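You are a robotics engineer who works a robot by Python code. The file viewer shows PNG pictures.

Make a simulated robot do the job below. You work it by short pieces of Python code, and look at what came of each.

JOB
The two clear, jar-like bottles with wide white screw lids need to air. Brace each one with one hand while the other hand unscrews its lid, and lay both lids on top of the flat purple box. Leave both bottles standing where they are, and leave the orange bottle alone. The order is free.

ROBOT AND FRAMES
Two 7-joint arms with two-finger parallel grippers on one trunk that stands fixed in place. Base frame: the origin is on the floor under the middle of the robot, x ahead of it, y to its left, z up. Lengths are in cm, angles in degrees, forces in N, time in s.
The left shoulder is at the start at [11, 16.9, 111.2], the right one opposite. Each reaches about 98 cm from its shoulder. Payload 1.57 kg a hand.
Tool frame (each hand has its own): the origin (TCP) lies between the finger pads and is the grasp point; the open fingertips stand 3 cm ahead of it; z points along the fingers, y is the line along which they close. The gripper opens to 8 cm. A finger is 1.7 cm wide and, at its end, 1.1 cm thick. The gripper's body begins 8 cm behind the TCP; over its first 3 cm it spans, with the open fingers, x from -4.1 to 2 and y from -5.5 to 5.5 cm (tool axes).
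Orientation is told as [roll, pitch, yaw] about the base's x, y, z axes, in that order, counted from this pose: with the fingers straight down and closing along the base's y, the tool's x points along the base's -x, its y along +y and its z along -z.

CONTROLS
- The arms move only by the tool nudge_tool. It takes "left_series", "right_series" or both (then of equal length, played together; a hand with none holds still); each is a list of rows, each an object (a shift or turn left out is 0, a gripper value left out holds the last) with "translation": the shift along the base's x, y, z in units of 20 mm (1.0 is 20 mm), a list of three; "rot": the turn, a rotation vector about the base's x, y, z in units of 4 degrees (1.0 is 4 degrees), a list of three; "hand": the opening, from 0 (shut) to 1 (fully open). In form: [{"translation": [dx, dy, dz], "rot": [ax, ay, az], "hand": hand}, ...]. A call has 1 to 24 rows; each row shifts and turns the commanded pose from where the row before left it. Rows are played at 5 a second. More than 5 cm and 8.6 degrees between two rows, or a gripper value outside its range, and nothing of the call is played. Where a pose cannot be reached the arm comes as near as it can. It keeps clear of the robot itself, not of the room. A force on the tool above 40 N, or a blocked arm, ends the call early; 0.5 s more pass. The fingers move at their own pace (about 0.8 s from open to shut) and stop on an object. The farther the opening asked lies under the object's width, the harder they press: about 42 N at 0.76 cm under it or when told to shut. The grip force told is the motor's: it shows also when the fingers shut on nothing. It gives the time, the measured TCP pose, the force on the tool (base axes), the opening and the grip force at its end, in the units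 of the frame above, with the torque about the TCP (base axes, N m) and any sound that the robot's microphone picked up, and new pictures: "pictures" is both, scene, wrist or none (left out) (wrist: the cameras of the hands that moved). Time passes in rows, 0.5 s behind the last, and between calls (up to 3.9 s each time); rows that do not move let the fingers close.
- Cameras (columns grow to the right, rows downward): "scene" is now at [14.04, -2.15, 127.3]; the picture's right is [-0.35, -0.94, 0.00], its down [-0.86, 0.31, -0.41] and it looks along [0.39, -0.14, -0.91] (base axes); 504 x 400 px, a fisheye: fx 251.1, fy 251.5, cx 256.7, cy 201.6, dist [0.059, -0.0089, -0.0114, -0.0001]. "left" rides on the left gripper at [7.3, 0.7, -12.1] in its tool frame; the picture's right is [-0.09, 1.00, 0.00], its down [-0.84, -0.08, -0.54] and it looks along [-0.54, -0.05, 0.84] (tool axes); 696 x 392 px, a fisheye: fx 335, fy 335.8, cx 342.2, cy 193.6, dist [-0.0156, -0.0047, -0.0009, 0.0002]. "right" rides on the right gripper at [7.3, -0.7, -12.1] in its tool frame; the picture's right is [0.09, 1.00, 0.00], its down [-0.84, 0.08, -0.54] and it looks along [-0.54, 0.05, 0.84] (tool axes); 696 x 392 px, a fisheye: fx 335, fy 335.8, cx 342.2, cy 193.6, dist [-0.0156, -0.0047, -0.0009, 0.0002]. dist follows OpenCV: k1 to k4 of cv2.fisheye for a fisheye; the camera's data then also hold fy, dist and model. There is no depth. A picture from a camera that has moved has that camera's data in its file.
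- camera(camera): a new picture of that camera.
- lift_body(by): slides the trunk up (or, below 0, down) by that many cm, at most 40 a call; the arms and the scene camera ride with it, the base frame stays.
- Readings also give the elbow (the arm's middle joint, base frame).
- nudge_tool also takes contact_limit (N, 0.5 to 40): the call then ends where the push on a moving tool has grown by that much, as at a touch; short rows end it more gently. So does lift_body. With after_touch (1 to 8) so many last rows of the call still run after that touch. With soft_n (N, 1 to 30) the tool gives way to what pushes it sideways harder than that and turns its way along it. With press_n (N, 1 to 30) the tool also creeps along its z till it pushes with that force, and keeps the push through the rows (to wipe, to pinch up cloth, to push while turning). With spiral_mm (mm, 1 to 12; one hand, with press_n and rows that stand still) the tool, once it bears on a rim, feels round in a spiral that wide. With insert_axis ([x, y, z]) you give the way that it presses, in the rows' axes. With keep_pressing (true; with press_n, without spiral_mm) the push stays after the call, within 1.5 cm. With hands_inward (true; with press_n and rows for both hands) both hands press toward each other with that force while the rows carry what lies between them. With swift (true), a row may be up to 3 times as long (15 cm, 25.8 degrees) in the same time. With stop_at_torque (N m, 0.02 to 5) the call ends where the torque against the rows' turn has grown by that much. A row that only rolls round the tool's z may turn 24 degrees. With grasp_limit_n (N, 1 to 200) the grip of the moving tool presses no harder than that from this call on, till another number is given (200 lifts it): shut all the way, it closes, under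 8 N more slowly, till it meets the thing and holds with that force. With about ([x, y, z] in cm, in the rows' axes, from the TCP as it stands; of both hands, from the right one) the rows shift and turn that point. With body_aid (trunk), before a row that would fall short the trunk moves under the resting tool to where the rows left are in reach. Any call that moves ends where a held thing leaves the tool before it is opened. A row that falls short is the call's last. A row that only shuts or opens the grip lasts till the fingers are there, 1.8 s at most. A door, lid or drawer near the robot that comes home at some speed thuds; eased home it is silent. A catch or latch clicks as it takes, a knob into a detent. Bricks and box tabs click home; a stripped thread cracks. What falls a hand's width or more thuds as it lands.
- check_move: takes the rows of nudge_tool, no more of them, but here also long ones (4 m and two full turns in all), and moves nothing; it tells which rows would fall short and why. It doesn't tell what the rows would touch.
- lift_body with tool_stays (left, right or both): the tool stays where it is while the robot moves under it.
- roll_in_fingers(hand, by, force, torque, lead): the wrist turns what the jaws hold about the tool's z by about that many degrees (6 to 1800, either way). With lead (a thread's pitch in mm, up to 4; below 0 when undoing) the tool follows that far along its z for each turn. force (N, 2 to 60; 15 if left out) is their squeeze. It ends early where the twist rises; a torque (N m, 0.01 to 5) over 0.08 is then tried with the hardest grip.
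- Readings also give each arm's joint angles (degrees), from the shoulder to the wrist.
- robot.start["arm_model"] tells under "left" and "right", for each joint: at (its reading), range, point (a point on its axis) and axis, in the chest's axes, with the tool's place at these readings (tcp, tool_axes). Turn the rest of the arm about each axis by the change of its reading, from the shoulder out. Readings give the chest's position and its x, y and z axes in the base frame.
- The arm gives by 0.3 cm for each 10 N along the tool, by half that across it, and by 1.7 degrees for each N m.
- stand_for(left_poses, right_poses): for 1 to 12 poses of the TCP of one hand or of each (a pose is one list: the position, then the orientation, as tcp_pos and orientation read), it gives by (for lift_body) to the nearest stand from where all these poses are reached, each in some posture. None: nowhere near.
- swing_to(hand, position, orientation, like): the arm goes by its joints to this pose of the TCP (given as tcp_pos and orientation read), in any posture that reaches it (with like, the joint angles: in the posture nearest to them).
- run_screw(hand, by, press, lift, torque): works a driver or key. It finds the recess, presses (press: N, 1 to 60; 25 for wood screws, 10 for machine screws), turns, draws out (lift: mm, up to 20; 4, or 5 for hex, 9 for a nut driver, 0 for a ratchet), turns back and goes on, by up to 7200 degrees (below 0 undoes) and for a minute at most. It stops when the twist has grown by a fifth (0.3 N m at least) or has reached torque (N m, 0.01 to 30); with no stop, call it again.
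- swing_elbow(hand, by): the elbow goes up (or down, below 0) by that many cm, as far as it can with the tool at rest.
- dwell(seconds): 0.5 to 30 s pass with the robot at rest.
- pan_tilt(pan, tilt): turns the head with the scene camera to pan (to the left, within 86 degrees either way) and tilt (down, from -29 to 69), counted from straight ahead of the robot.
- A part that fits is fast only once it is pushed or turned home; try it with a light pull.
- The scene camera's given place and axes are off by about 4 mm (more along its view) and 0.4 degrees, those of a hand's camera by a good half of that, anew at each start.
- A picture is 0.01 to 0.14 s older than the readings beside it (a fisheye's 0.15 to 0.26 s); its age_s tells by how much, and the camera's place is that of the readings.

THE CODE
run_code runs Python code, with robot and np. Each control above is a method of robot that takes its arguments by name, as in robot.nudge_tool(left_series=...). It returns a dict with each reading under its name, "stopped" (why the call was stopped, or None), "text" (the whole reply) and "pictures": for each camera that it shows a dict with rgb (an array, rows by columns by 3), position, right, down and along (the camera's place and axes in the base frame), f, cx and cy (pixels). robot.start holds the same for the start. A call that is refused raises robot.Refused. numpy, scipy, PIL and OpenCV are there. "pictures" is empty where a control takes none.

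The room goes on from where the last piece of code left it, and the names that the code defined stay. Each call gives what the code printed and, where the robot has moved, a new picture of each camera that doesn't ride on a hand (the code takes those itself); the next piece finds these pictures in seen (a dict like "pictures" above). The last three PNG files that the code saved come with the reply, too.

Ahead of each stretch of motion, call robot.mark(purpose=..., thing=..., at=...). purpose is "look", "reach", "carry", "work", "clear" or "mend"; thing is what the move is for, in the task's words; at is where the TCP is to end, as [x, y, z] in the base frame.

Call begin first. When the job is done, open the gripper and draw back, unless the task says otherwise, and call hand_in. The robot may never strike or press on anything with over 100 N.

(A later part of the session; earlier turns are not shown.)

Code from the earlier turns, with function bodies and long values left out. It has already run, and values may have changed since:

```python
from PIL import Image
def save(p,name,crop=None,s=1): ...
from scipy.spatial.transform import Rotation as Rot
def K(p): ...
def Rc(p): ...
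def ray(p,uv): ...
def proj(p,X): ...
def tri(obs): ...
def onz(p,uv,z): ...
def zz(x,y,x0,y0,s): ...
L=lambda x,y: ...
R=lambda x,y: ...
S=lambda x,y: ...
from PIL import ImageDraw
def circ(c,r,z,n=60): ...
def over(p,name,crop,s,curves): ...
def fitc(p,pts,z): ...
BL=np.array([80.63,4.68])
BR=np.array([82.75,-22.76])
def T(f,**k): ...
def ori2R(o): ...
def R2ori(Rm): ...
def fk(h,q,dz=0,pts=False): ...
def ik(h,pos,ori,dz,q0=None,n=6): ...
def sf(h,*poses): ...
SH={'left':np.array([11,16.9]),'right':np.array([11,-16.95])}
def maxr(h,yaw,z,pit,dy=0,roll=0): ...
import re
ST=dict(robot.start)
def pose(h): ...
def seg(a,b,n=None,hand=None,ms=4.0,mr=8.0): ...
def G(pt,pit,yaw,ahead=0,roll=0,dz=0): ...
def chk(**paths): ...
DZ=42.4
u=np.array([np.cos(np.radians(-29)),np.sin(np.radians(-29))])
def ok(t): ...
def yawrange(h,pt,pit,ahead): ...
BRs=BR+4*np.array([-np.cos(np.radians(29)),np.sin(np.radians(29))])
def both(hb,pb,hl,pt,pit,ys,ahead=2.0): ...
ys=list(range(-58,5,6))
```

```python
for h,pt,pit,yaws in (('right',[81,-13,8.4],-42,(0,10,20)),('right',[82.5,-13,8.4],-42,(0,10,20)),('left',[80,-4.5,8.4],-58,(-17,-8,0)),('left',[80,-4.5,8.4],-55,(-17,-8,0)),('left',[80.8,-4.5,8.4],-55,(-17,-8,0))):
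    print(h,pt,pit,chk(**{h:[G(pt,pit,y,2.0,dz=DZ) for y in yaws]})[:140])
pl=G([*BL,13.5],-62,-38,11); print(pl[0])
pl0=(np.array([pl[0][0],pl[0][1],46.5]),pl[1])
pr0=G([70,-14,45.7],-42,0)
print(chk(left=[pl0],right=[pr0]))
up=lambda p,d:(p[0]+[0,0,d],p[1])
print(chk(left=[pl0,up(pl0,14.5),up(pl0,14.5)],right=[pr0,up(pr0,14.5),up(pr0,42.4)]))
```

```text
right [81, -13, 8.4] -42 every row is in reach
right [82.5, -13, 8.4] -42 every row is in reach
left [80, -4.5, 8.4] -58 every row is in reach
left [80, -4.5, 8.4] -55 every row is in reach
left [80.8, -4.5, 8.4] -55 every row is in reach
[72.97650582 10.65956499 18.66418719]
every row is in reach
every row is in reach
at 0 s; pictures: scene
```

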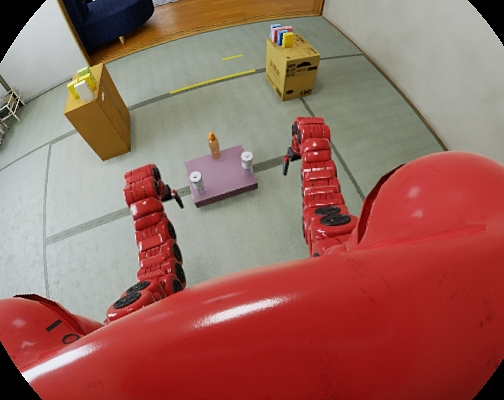

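```python
def upd(r,show=True):
    ST.update({k:v for k,v in r.items() if k!='pictures'})
    if show:
        print('t',r.get('time_s'),'stopped',r['stopped'],{k:v for k,v in r.items() if k not in robot.start and k!='pictures'})
        for h in ('left','right'):
            if h+'_tcp_pos' in r: print(' ',h[0],r[h+'_tcp_pos'],r[h+'_orientation'],'F',r[h+'_force'],'T',r[h+'_ft_torque'],'o',r[h+'_opening'],'g',r[h+'_grasp_force'])
    return r
def go(left=None,right=None,show=True,**k):
    a={}
    n=max(len(left or []),len(right or []))
    if left: a['left_series']=left+[{}]*(n-len(left))
    if right: a['right_series']=right+[{}]*(n-len(right))
    return upd(robot.nudge_tool(**a,**k),show)
fl=lambda v:[round(float(x),1) for x in v]
robot.mark(purpose='reach',thing='left clear bottle',at=fl(pl[0]))
r=go(left=seg(pose('left'),pl0,10),right=seg(pose('right'),pr0,10))
r=upd(robot.lift_body(by=-14.5,tool_stays='both'))
print(r['text'])
```

```text
t 3.4 stopped None {"left joints allow a turn about the tool's z of": [70.0, -320.0], "right joints allow a turn about the tool's z of": [180.0, -190.0]}
  l [73.04, 10.65, 46.81] [0.1, -62.0, -38.2] F [0.7, 0.8, 0.1] T [0.02, -0.01, 0.0] o 8.0 g 0.0
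  r [70.02, -13.77, 45.66] [-0.4, -41.8, 0.1] F [0.0, -0.8, 0.1] T [0.02, 0.0, 0.0] o 8.01 g 0.0
t 6.1 stopped None {}
  l [72.86, 10.64, 46.77] [-0.1, -61.9, -38.0] F [-0.1, 0.6, -0.3] T [0.01, -0.02, 0.0] o 8.0 g 0.1
  r [69.96, -13.91, 45.76] [-0.3, -42.1, 0.1] F [-0.9, -0.1, -0.1] T [-0.03, 0.0, -0.01] o 8.01 g 0.1
time_s: 6.1
left_tcp_pos: [72.86, 10.64, 46.77]
left_orientation: [-0.1, -61.9, -38.0]
left_force: [-0.1, 0.6, -0.3]
left_ft_torque: [0.01, -0.02, 0.0]
left_opening: 8.0
left_grasp_force: 0.1
left_joint angles: [20.6, 8.9, -7.3, 19.7, 37.7, -23.2, -58.1]
left_elbow: [36.65, 20.86, 55.39]
right_tcp_pos: [69.96, -13.91, 45.76]
right_orientation: [-0.3, -42.1, 0.1]
right_force: [-0.9, -0.1, -0.1]
right_ft_torque: [-0.03, 0.0, -0.01]
right_opening: 8.01
right_grasp_force: 0.1
right_joint angles: [-4.8, 7.5, 0.3, 25.9, -2.8, -28.0, 4.0]
right_elbow: [35.36, -15.0, 56.4]
trunk travel left (down, up): [-28.0, 61.0]
chest position: [0.37, 0.04, 88.19]
chest axes: [[1.0, 0.0, -0.0027], [0.0, 1.0, -0.0002], [0.0027, 0.0002, 1.0]]
head pan, tilt: [-20.2, 65.5]
at 6 s; pictures: scene
```

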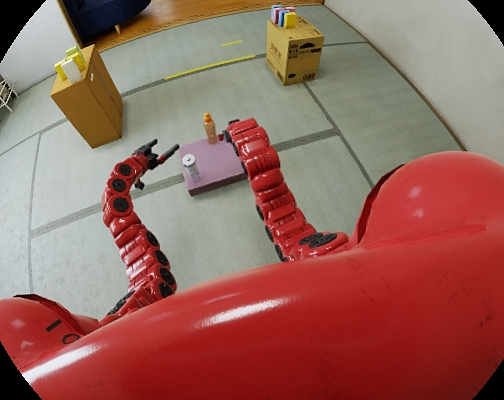

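```python
P1={c:robot.camera(camera=c)['pictures'][c] for c in ('left','right')}
r=upd(robot.lift_body(by=-27.9,tool_stays='right'))
print(r['trunk travel left (down, up)'],r['left_elbow'],r['right_elbow'],r['left_joint angles'],r['right_joint angles'])
def cams(*cs): return {c:robot.camera(camera=c)['pictures'][c] for c in (cs or ('scene','left','right'))}
P2=cams()
cv=[]
for c in (BL,BR):
    cv+=[(circ(c,2.85,24.1),'red'),(circ(c,2.85,22.1),'blue'),(circ(c,2.6,7.0),'green'),(circ(c,2.7,13.5),'yellow')]
over(P2['left'],'l.png',(0,0,696,392),2,cv)
over(P2['right'],'r.png',(0,0,696,392),2,cv)
over(P2['scene'],'s.png',(110,40,310,200),6,cv)
```

```text
t 8.8 stopped None {'right hand out of reach, approached as far as the arm can': 'row 1'}
  l [72.89, 10.7, 31.66] [-0.1, -62.0, -37.9] F [-0.8, 0.2, -0.3] T [-0.03, -0.04, -0.02] o 8.0 g 0.1
  r [69.97, -13.91, 45.71] [-0.3, -41.9, 0.1] F [-0.1, -0.4, -0.7] T [0.03, 0.0, 0.02] o 8.01 g 0.0
[-12.9, 76.1] [36.39, 20.83, 40.48] [40.3, -14.7, 49.69] [20.9, 8.9, -7.4, 19.7, 37.6, -23.2, -58.4] [-4.9, 12.1, 0.7, 30.1, -2.4, -38.2, 2.8]
at 9 s; pictures: scene, l.png, r.png, s.png
```

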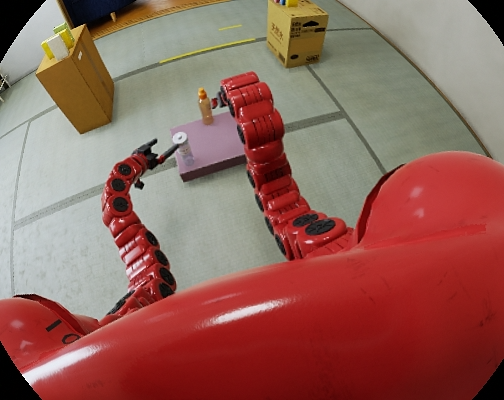

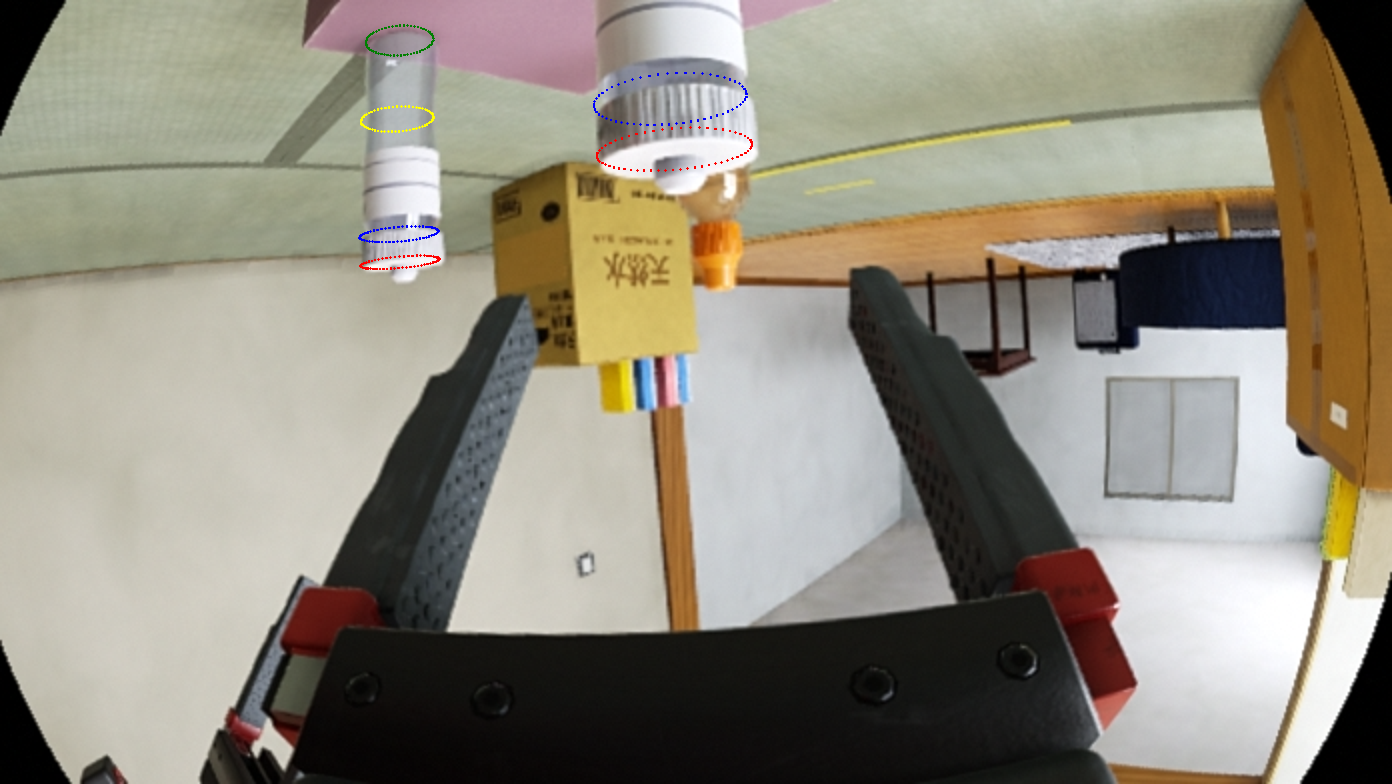

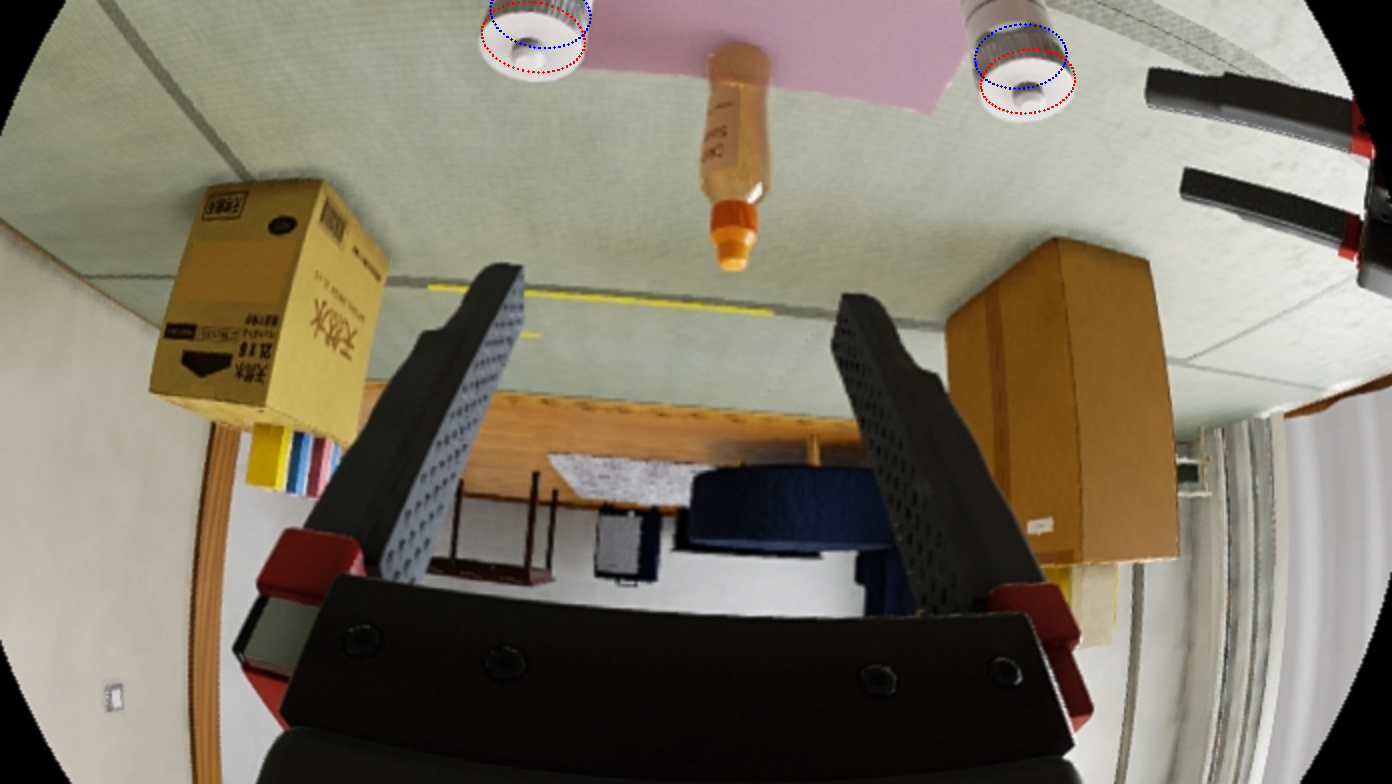

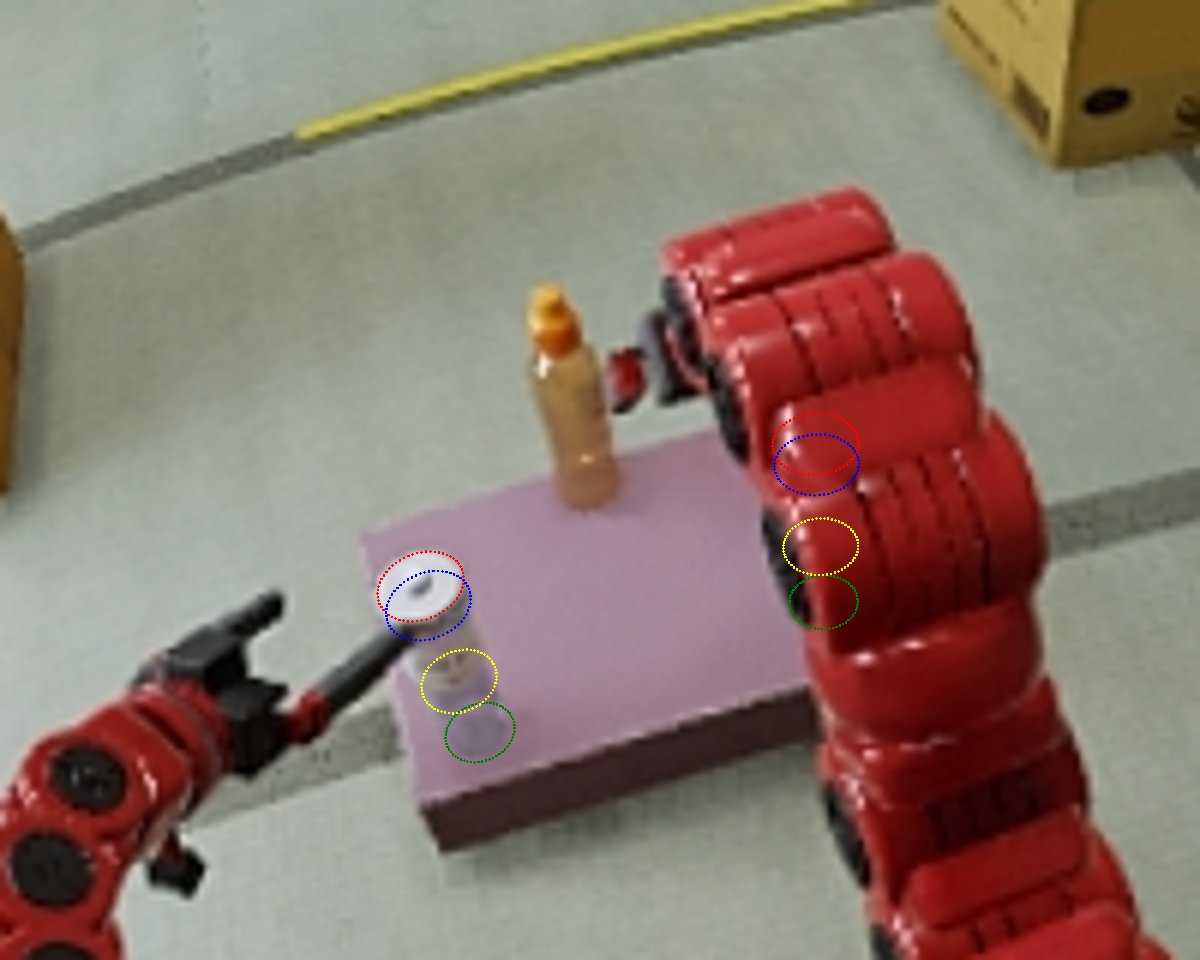

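```python
r=upd(robot.lift_body(by=-12.8))
print(r['trunk travel left (down, up)'],r['left_elbow'],r['right_elbow'])
DZ=0
P3=cams()
over(P3['left'],'l.png',(0,0,696,392),2,cv)
over(P3['right'],'r.png',(0,0,696,392),2,cv)
over(P3['scene'],'s.png',(100,20,300,180),6,cv)
```

```text
t 10.9 stopped None {}
  l [72.93, 10.6, 18.8] [-0.1, -62.0, -38.1] F [-0.8, -0.3, -0.4] T [0.01, 0.0, 0.01] o 8.0 g 0.0
  r [70.04, -13.88, 33.0] [-0.3, -41.9, 0.1] F [-0.4, 0.2, 0.0] T [0.0, 0.01, 0.01] o 8.01 g 0.1
[-0.1, 88.9] [36.62, 20.84, 27.28] [40.21, -14.55, 37.21]
at 11 s; pictures: scene, l.png, r.png, s.png
```

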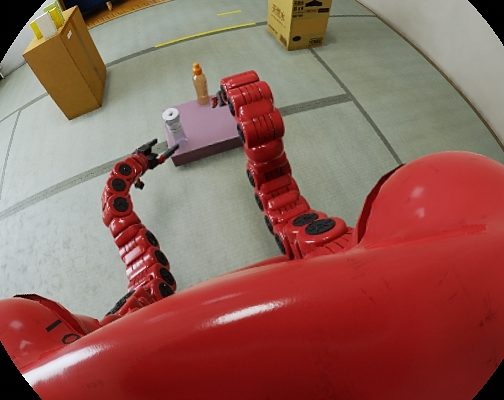

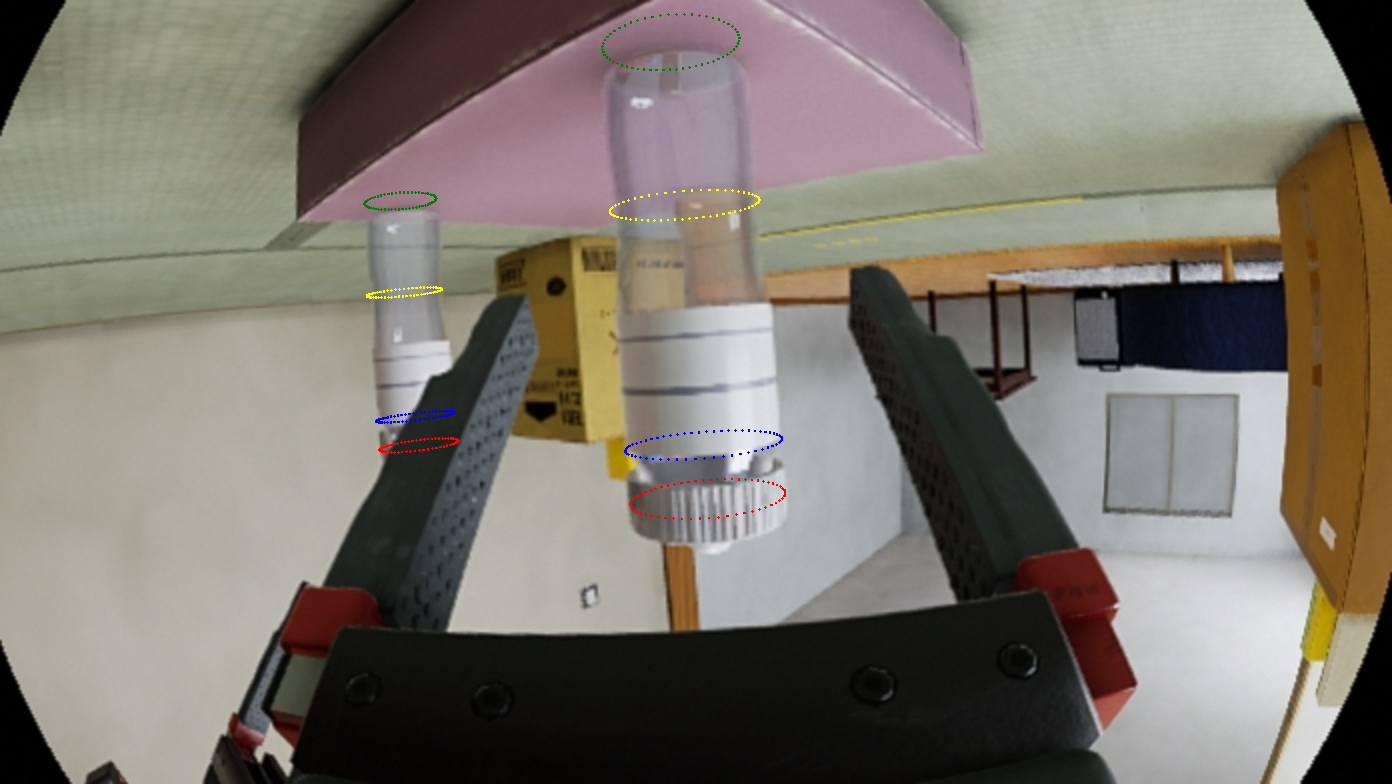

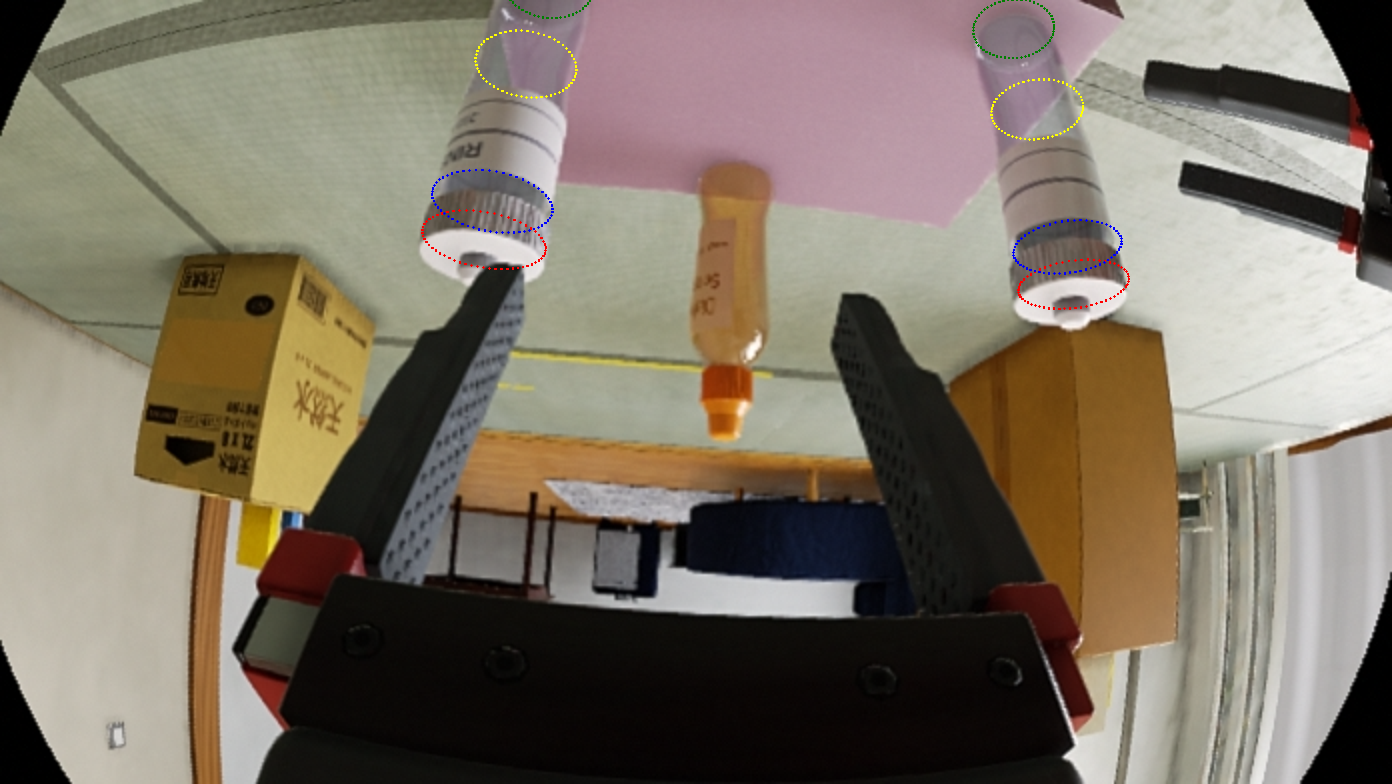

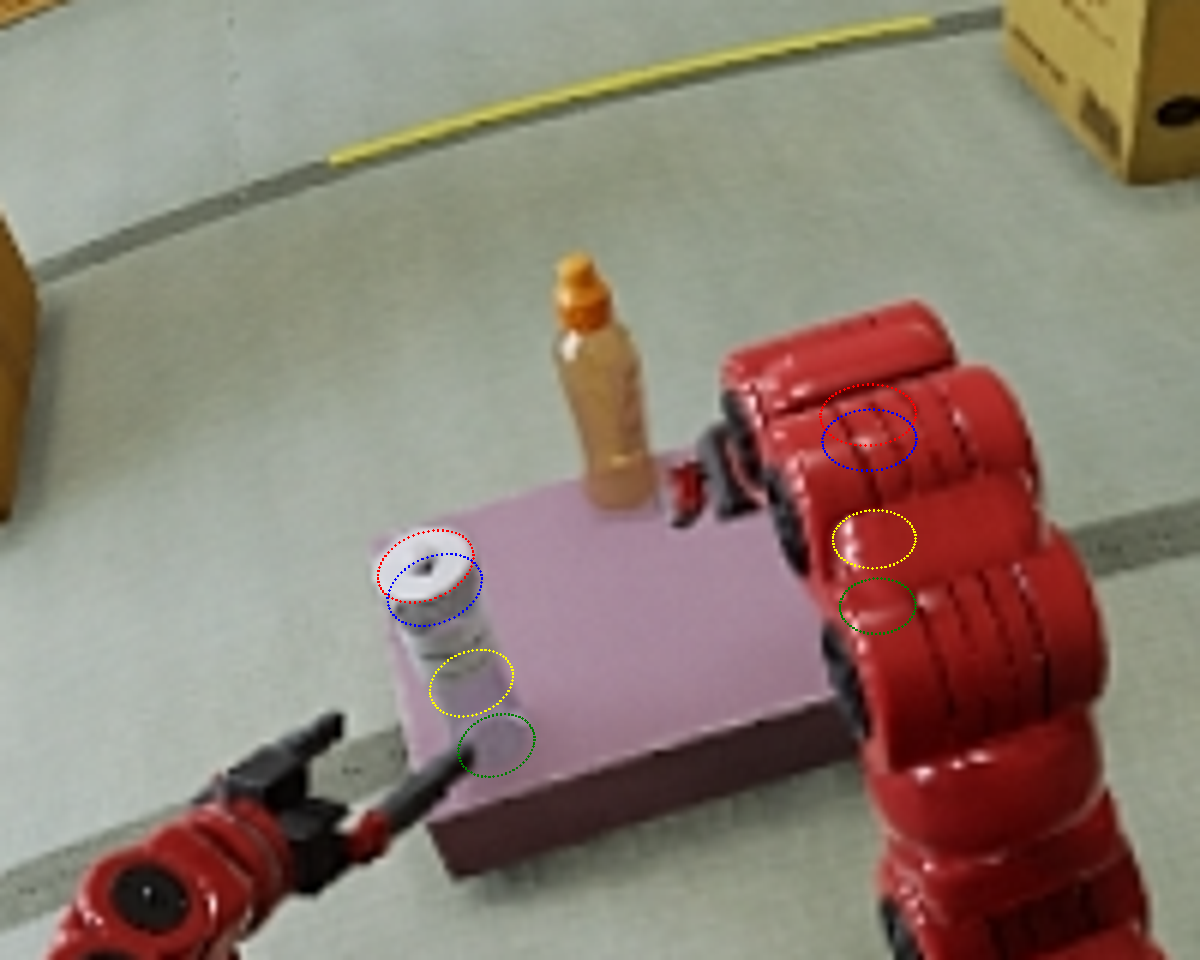

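```python
P3=cams()
print(P3['left']['position'],P3['right']['position'],P3['scene']['position'])
over(P3['left'],'l.png',(150,0,450,300),4,cv)
over(P3['right'],'r.png',(180,0,600,200),3,cv)
print(robot.camera(camera='left')['text'])
```

```text
[62.18 20.04 18.08] [ 56.45 -14.64  37.25] [13.92 -2.08 84.75]
taken
at 11 s; pictures: l.png, r.png
```

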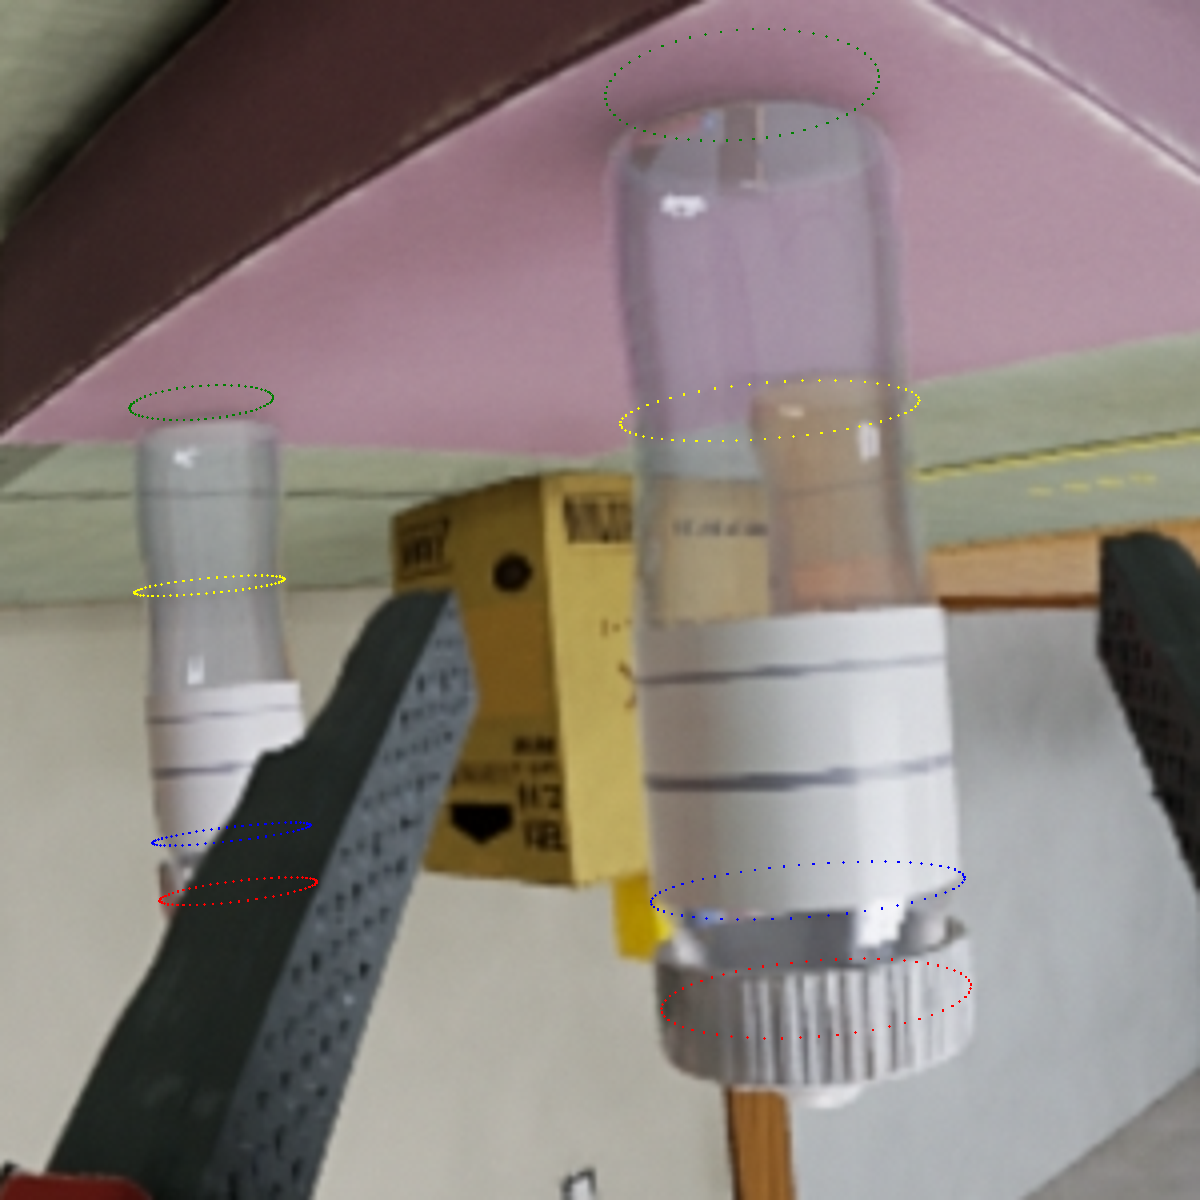

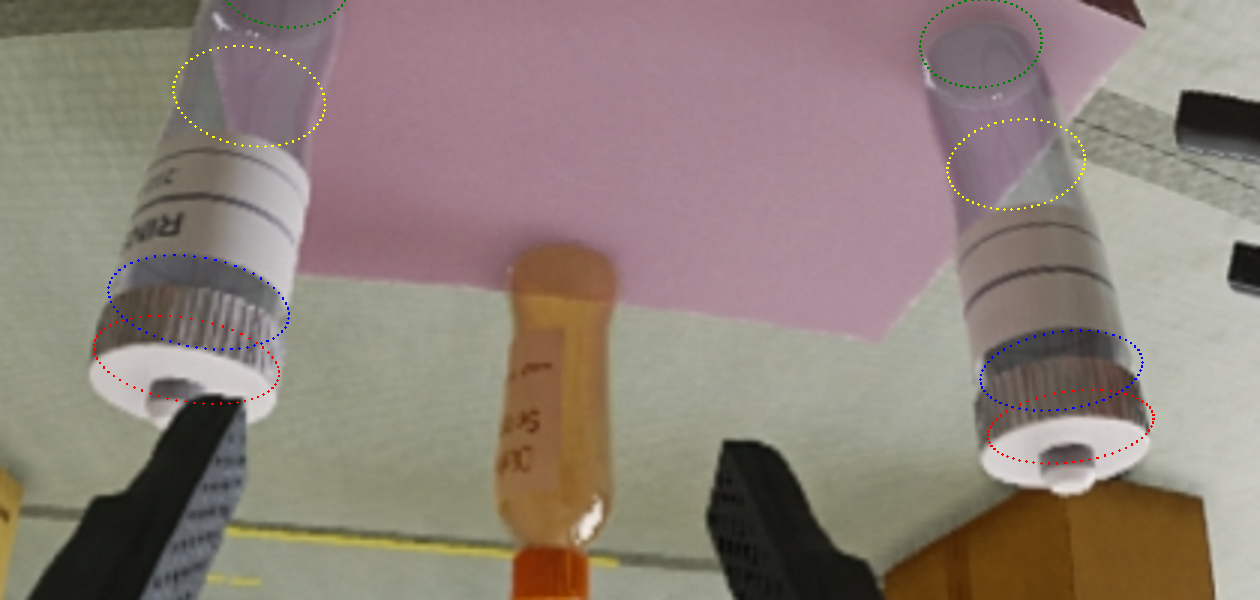

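```python
def line(a,b,n=40): return np.linspace(a,b,n)
bx=[[76.06,10.4,6.9],[103.4,10.2,6.9],[103.3,-25.8,6.9],[75.7,-25.75,6.9]]
cvb=cv+[(line(np.array(bx[i]),np.array(bx[(i+1)%4])),'cyan') for i in range(4)]
def fingers(p,op):
    out=[]
    for sy in (-1,1):
        c=[[-.85,sy*op/2,-3],[-.85,sy*op/2,3],[.85,sy*op/2,3],[.85,sy*op/2,-3]]
        for i in range(3): out.append((line(np.array(c[i]),np.array(c[i+1]),10)@p[1].T+p[0],'lime'))
    return out
over(P3['right'],'r.png',(0,0,696,300),2,cvb+fingers(pose('left'),8)+fingers(pose('right'),8))
over(P3['left'],'l.png',(0,0,696,300),2,cvb+fingers(pose('left'),8))
over(P3['scene'],'s.png',(125,55,245,185),9,cvb+fingers(pose('left'),8))
```

```text
at 11 s; pictures: r.png, l.png, s.png
```

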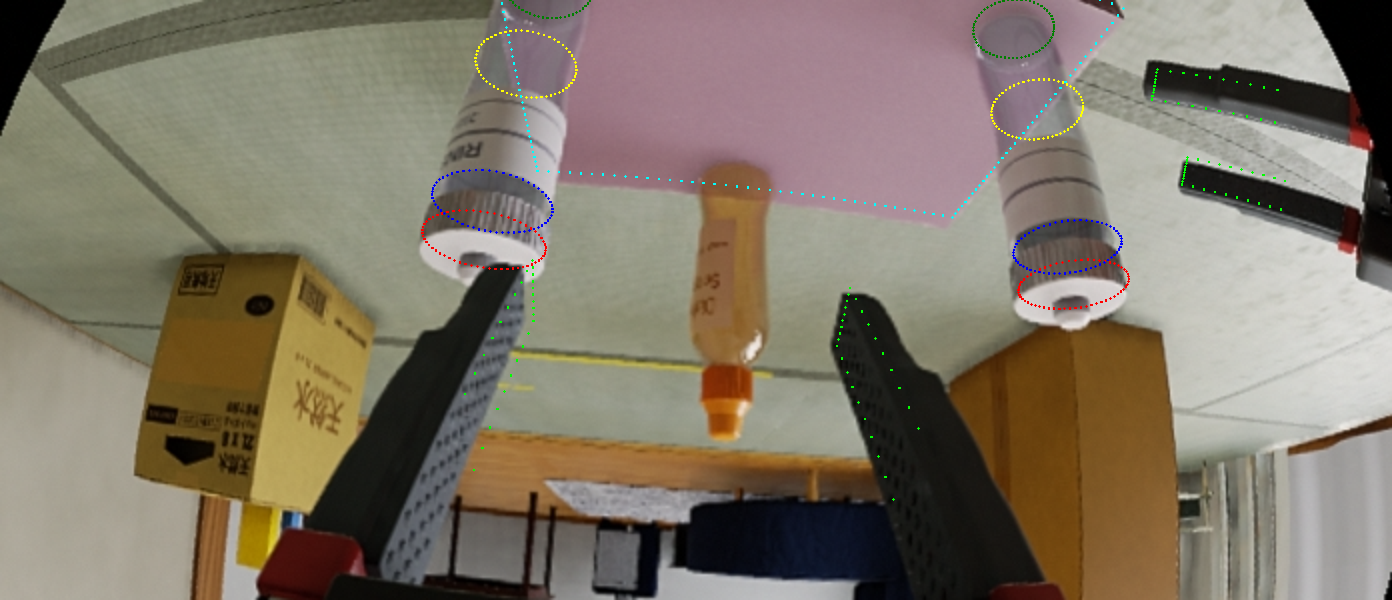

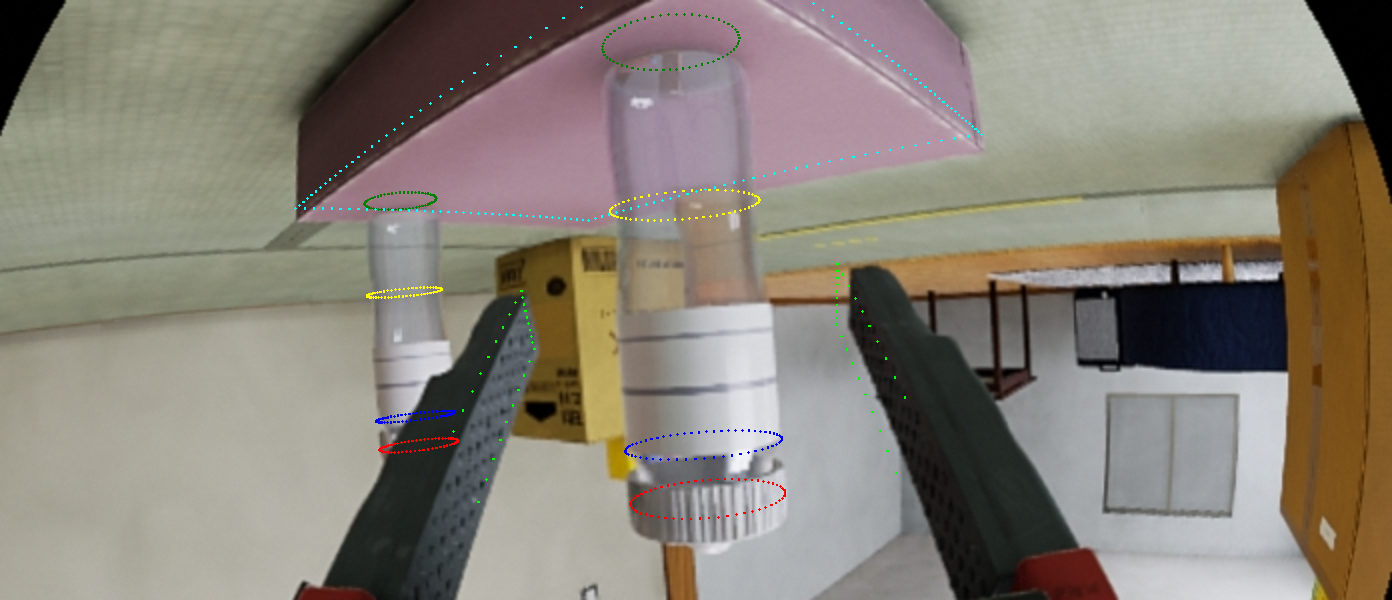

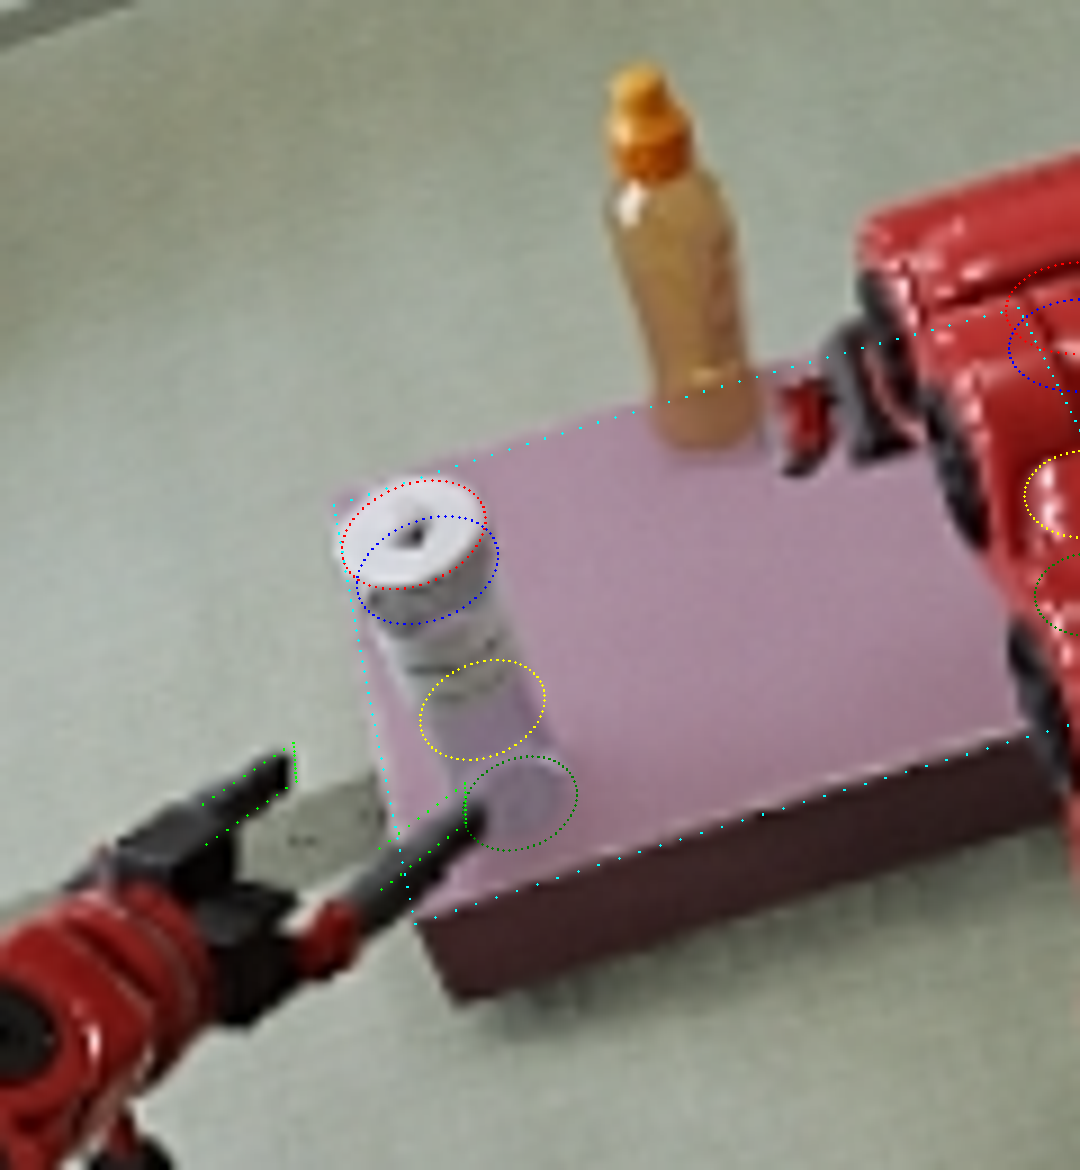

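```python
def cvs(c,zt,r=2.85,h=2.0): return [(circ(c,r,zt),'red'),(circ(c,r,zt-h),'blue')]
def tile(name,items):
    ims=[]
    for p,X,half,s,curves in items:
        uv=proj(p,np.array(X,float))[0]; x0=int(np.clip(uv[0]-half,0,p['rgb'].shape[1]-2*half)); y0=int(np.clip(uv[1]-half,0,p['rgb'].shape[0]-2*half))
        over(p,'/tmp/t.jpg',(x0,y0,x0+2*half,y0+2*half),s,curves) if 0 else None
        im=Image.fromarray(np.asarray(p['rgb'],dtype=np.uint8)[y0:y0+2*half,x0:x0+2*half]).resize((2*half*s,2*half*s),Image.BICUBIC); d=ImageDraw.Draw(im)
        for Y,col in curves:
            for u in (proj(p,Y)-[x0,y0]+.5)*s-.5: d.ellipse([u[0]-.8,u[1]-.8,u[0]+.8,u[1]+.8],fill=col)
        ims.append(im)
    W=Image.new('RGB',(sum(i.width for i in ims),max(i.height for i in ims))); x=0
    for i in ims: W.paste(i,(x,0)); x+=i.width
    W.save(name)
cl=[80.62,4.75]; cr=[80.8,4.5]
tile('l.png',[(p['left'],[*cl,24],55,6,cvs(cl,24.95,2.9)) for p in (P2,P3)])
tile('r.png',[(p['right'],[*cr,24],40,8,cvs(cr,24.95,2.9)) for p in (P2,P3)])
```

```text
at 11 s; pictures: l.png, r.png
```

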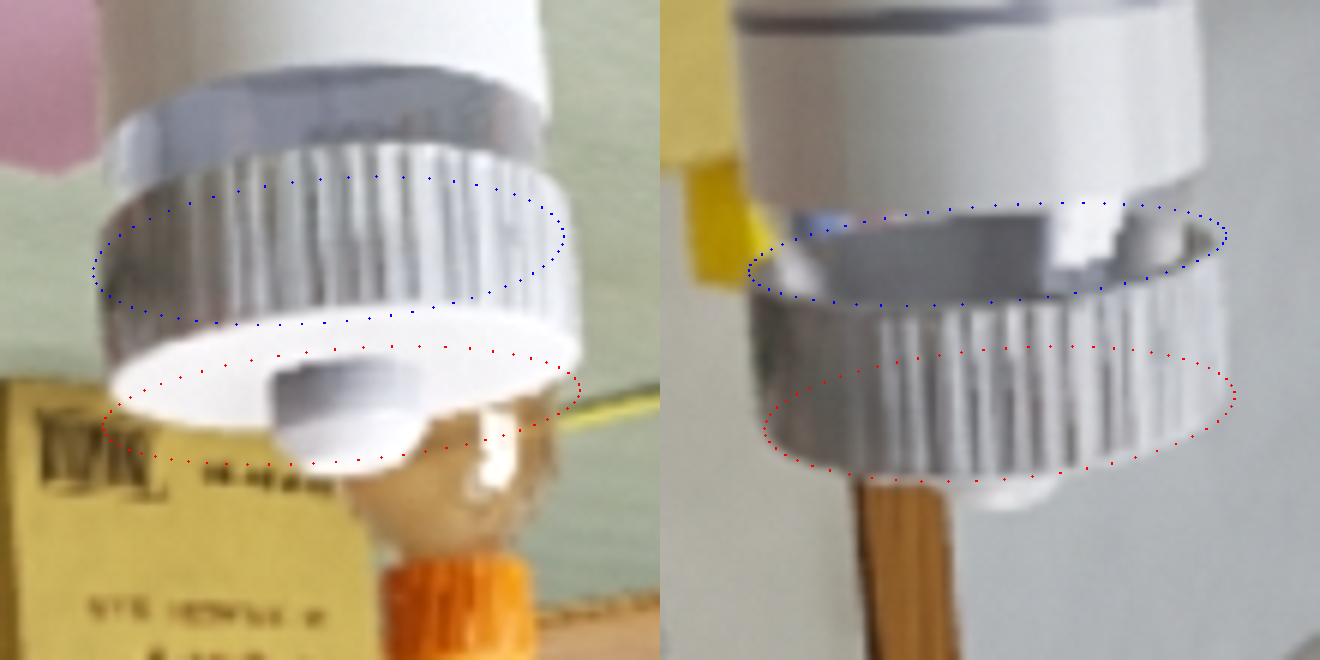

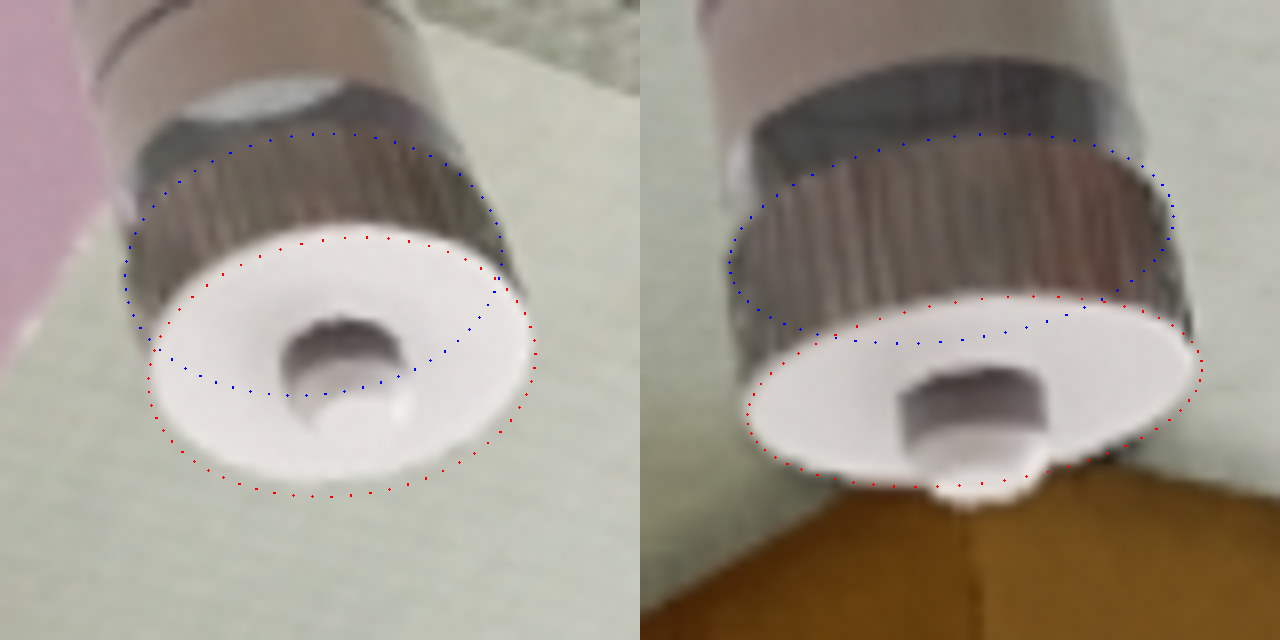

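```python
def ysh(p,d): return p[0]+d*p[1][:,1],p[1]
gl=ysh(G([*cl,14.2],-62,-38,0.7),-0.15)
pre=ysh(G([*cr,24.35],-42,-18,8),0.12)
t=chk(left=[gl]*12,right=[pre]+[G([*cr,24.35],-42,y,2.0) for y in range(-18,63,8)]); print(t)
ls=seg(pose('left'),gl,10); rs=seg(pose('right'),pre,10)
t=robot.check_move(left_series=ls,right_series=rs)['text']; print(t)
if ok(t):
    robot.mark(purpose='reach',thing='left clear bottle and its lid',at=fl(gl[0]))
    r=go(left=ls,right=rs)
    P4=cams()
    over(P4['right'],'r.png',(0,0,696,392),2,cvs(cr,24.95,2.87)+fingers(pose('left'),8))
    over(P4['left'],'l.png',(0,0,696,392),2,[(circ(cl,2.45,14.2),'yellow'),(circ(cl,2.6,8.6),'green')])
```

```text
every row is in reach
every row is in reach
t 14.0 stopped None {"left joints allow a turn about the tool's z of": [90.0, -310.0], "right joints allow a turn about the tool's z of": [130.0, -210.0]}
  l [80.04, 5.07, 14.26] [-0.4, -62.1, -37.4] F [-0.7, 0.1, -0.2] T [0.04, 0.01, 0.01] o 8.0 g 0.0
  r [75.57, 6.23, 30.25] [0.1, -42.0, -17.9] F [-0.4, -0.4, -0.2] T [-0.01, 0.0, -0.03] o 8.01 g 0.1
at 14 s; pictures: scene, r.png, l.png
```

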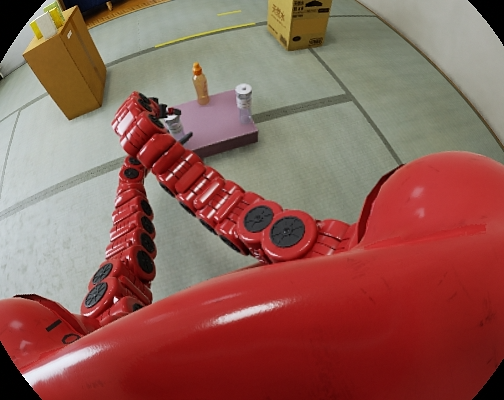

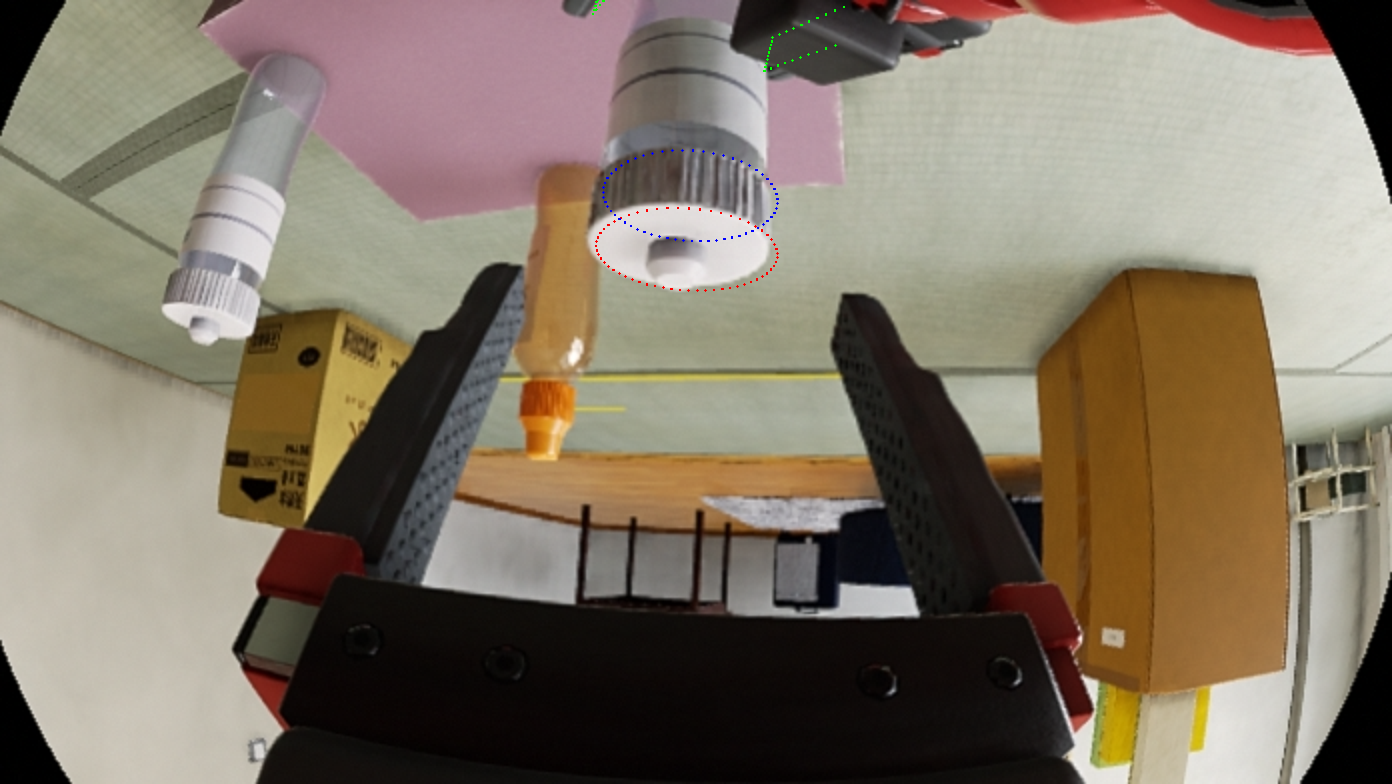

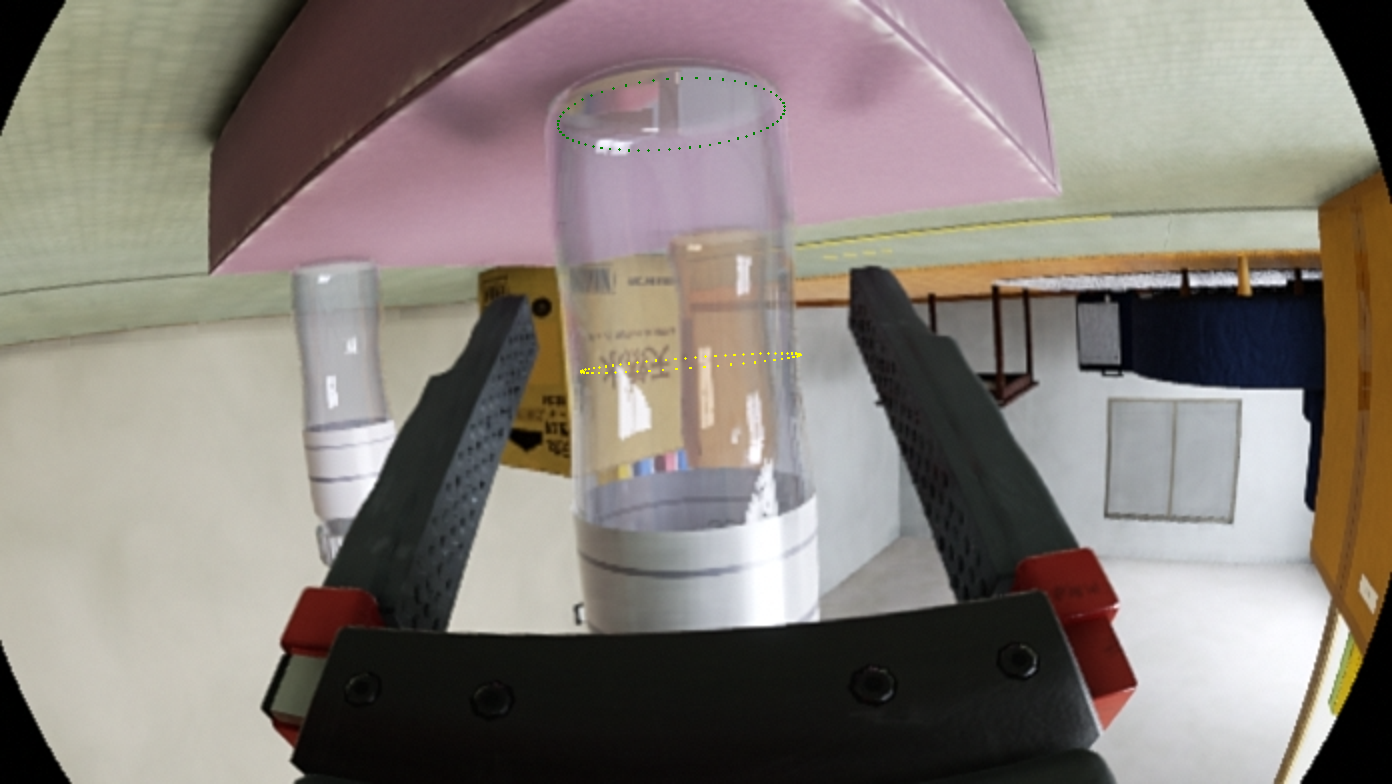

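```python
r=go(left=[{'hand':0.7},{'hand':0.6},{'hand':0.0}])
P5=cams()
cr=[80.65,4.22]
tile('r.png',[(P4['right'],[*cr,24],55,6,cvs(cr,24.9,2.87)),(P5['right'],[*cr,24],55,6,cvs(cr,24.9,2.87))])
over(P5['left'],'l.png',(0,0,696,392),2,[(circ(cl,2.45,14.2),'yellow'),(circ(cl,2.6,8.6),'green')]+fingers(pose('left'),ST['left_opening']))
```

```text
t 15.0 stopped None {'left_mean force': [0.07, 0.17, 0.52], 'right_mean force': [0.15, -0.19, 0.06], "left joints allow a turn about the tool's z of": [90.0, -310.0]}
  l [80.01, 5.1, 14.29] [-0.6, -62.1, -37.3] F [0.7, 0.5, 1.4] T [0.05, -0.03, 0.02] o 5.29 g 41.5
  r [75.57, 6.23, 30.27] [0.3, -42.1, -18.0] F [-0.1, -1.0, 0.4] T [-0.03, 0.02, 0.01] o 8.01 g 0.0
at 15 s; pictures: scene, r.png, l.png
```

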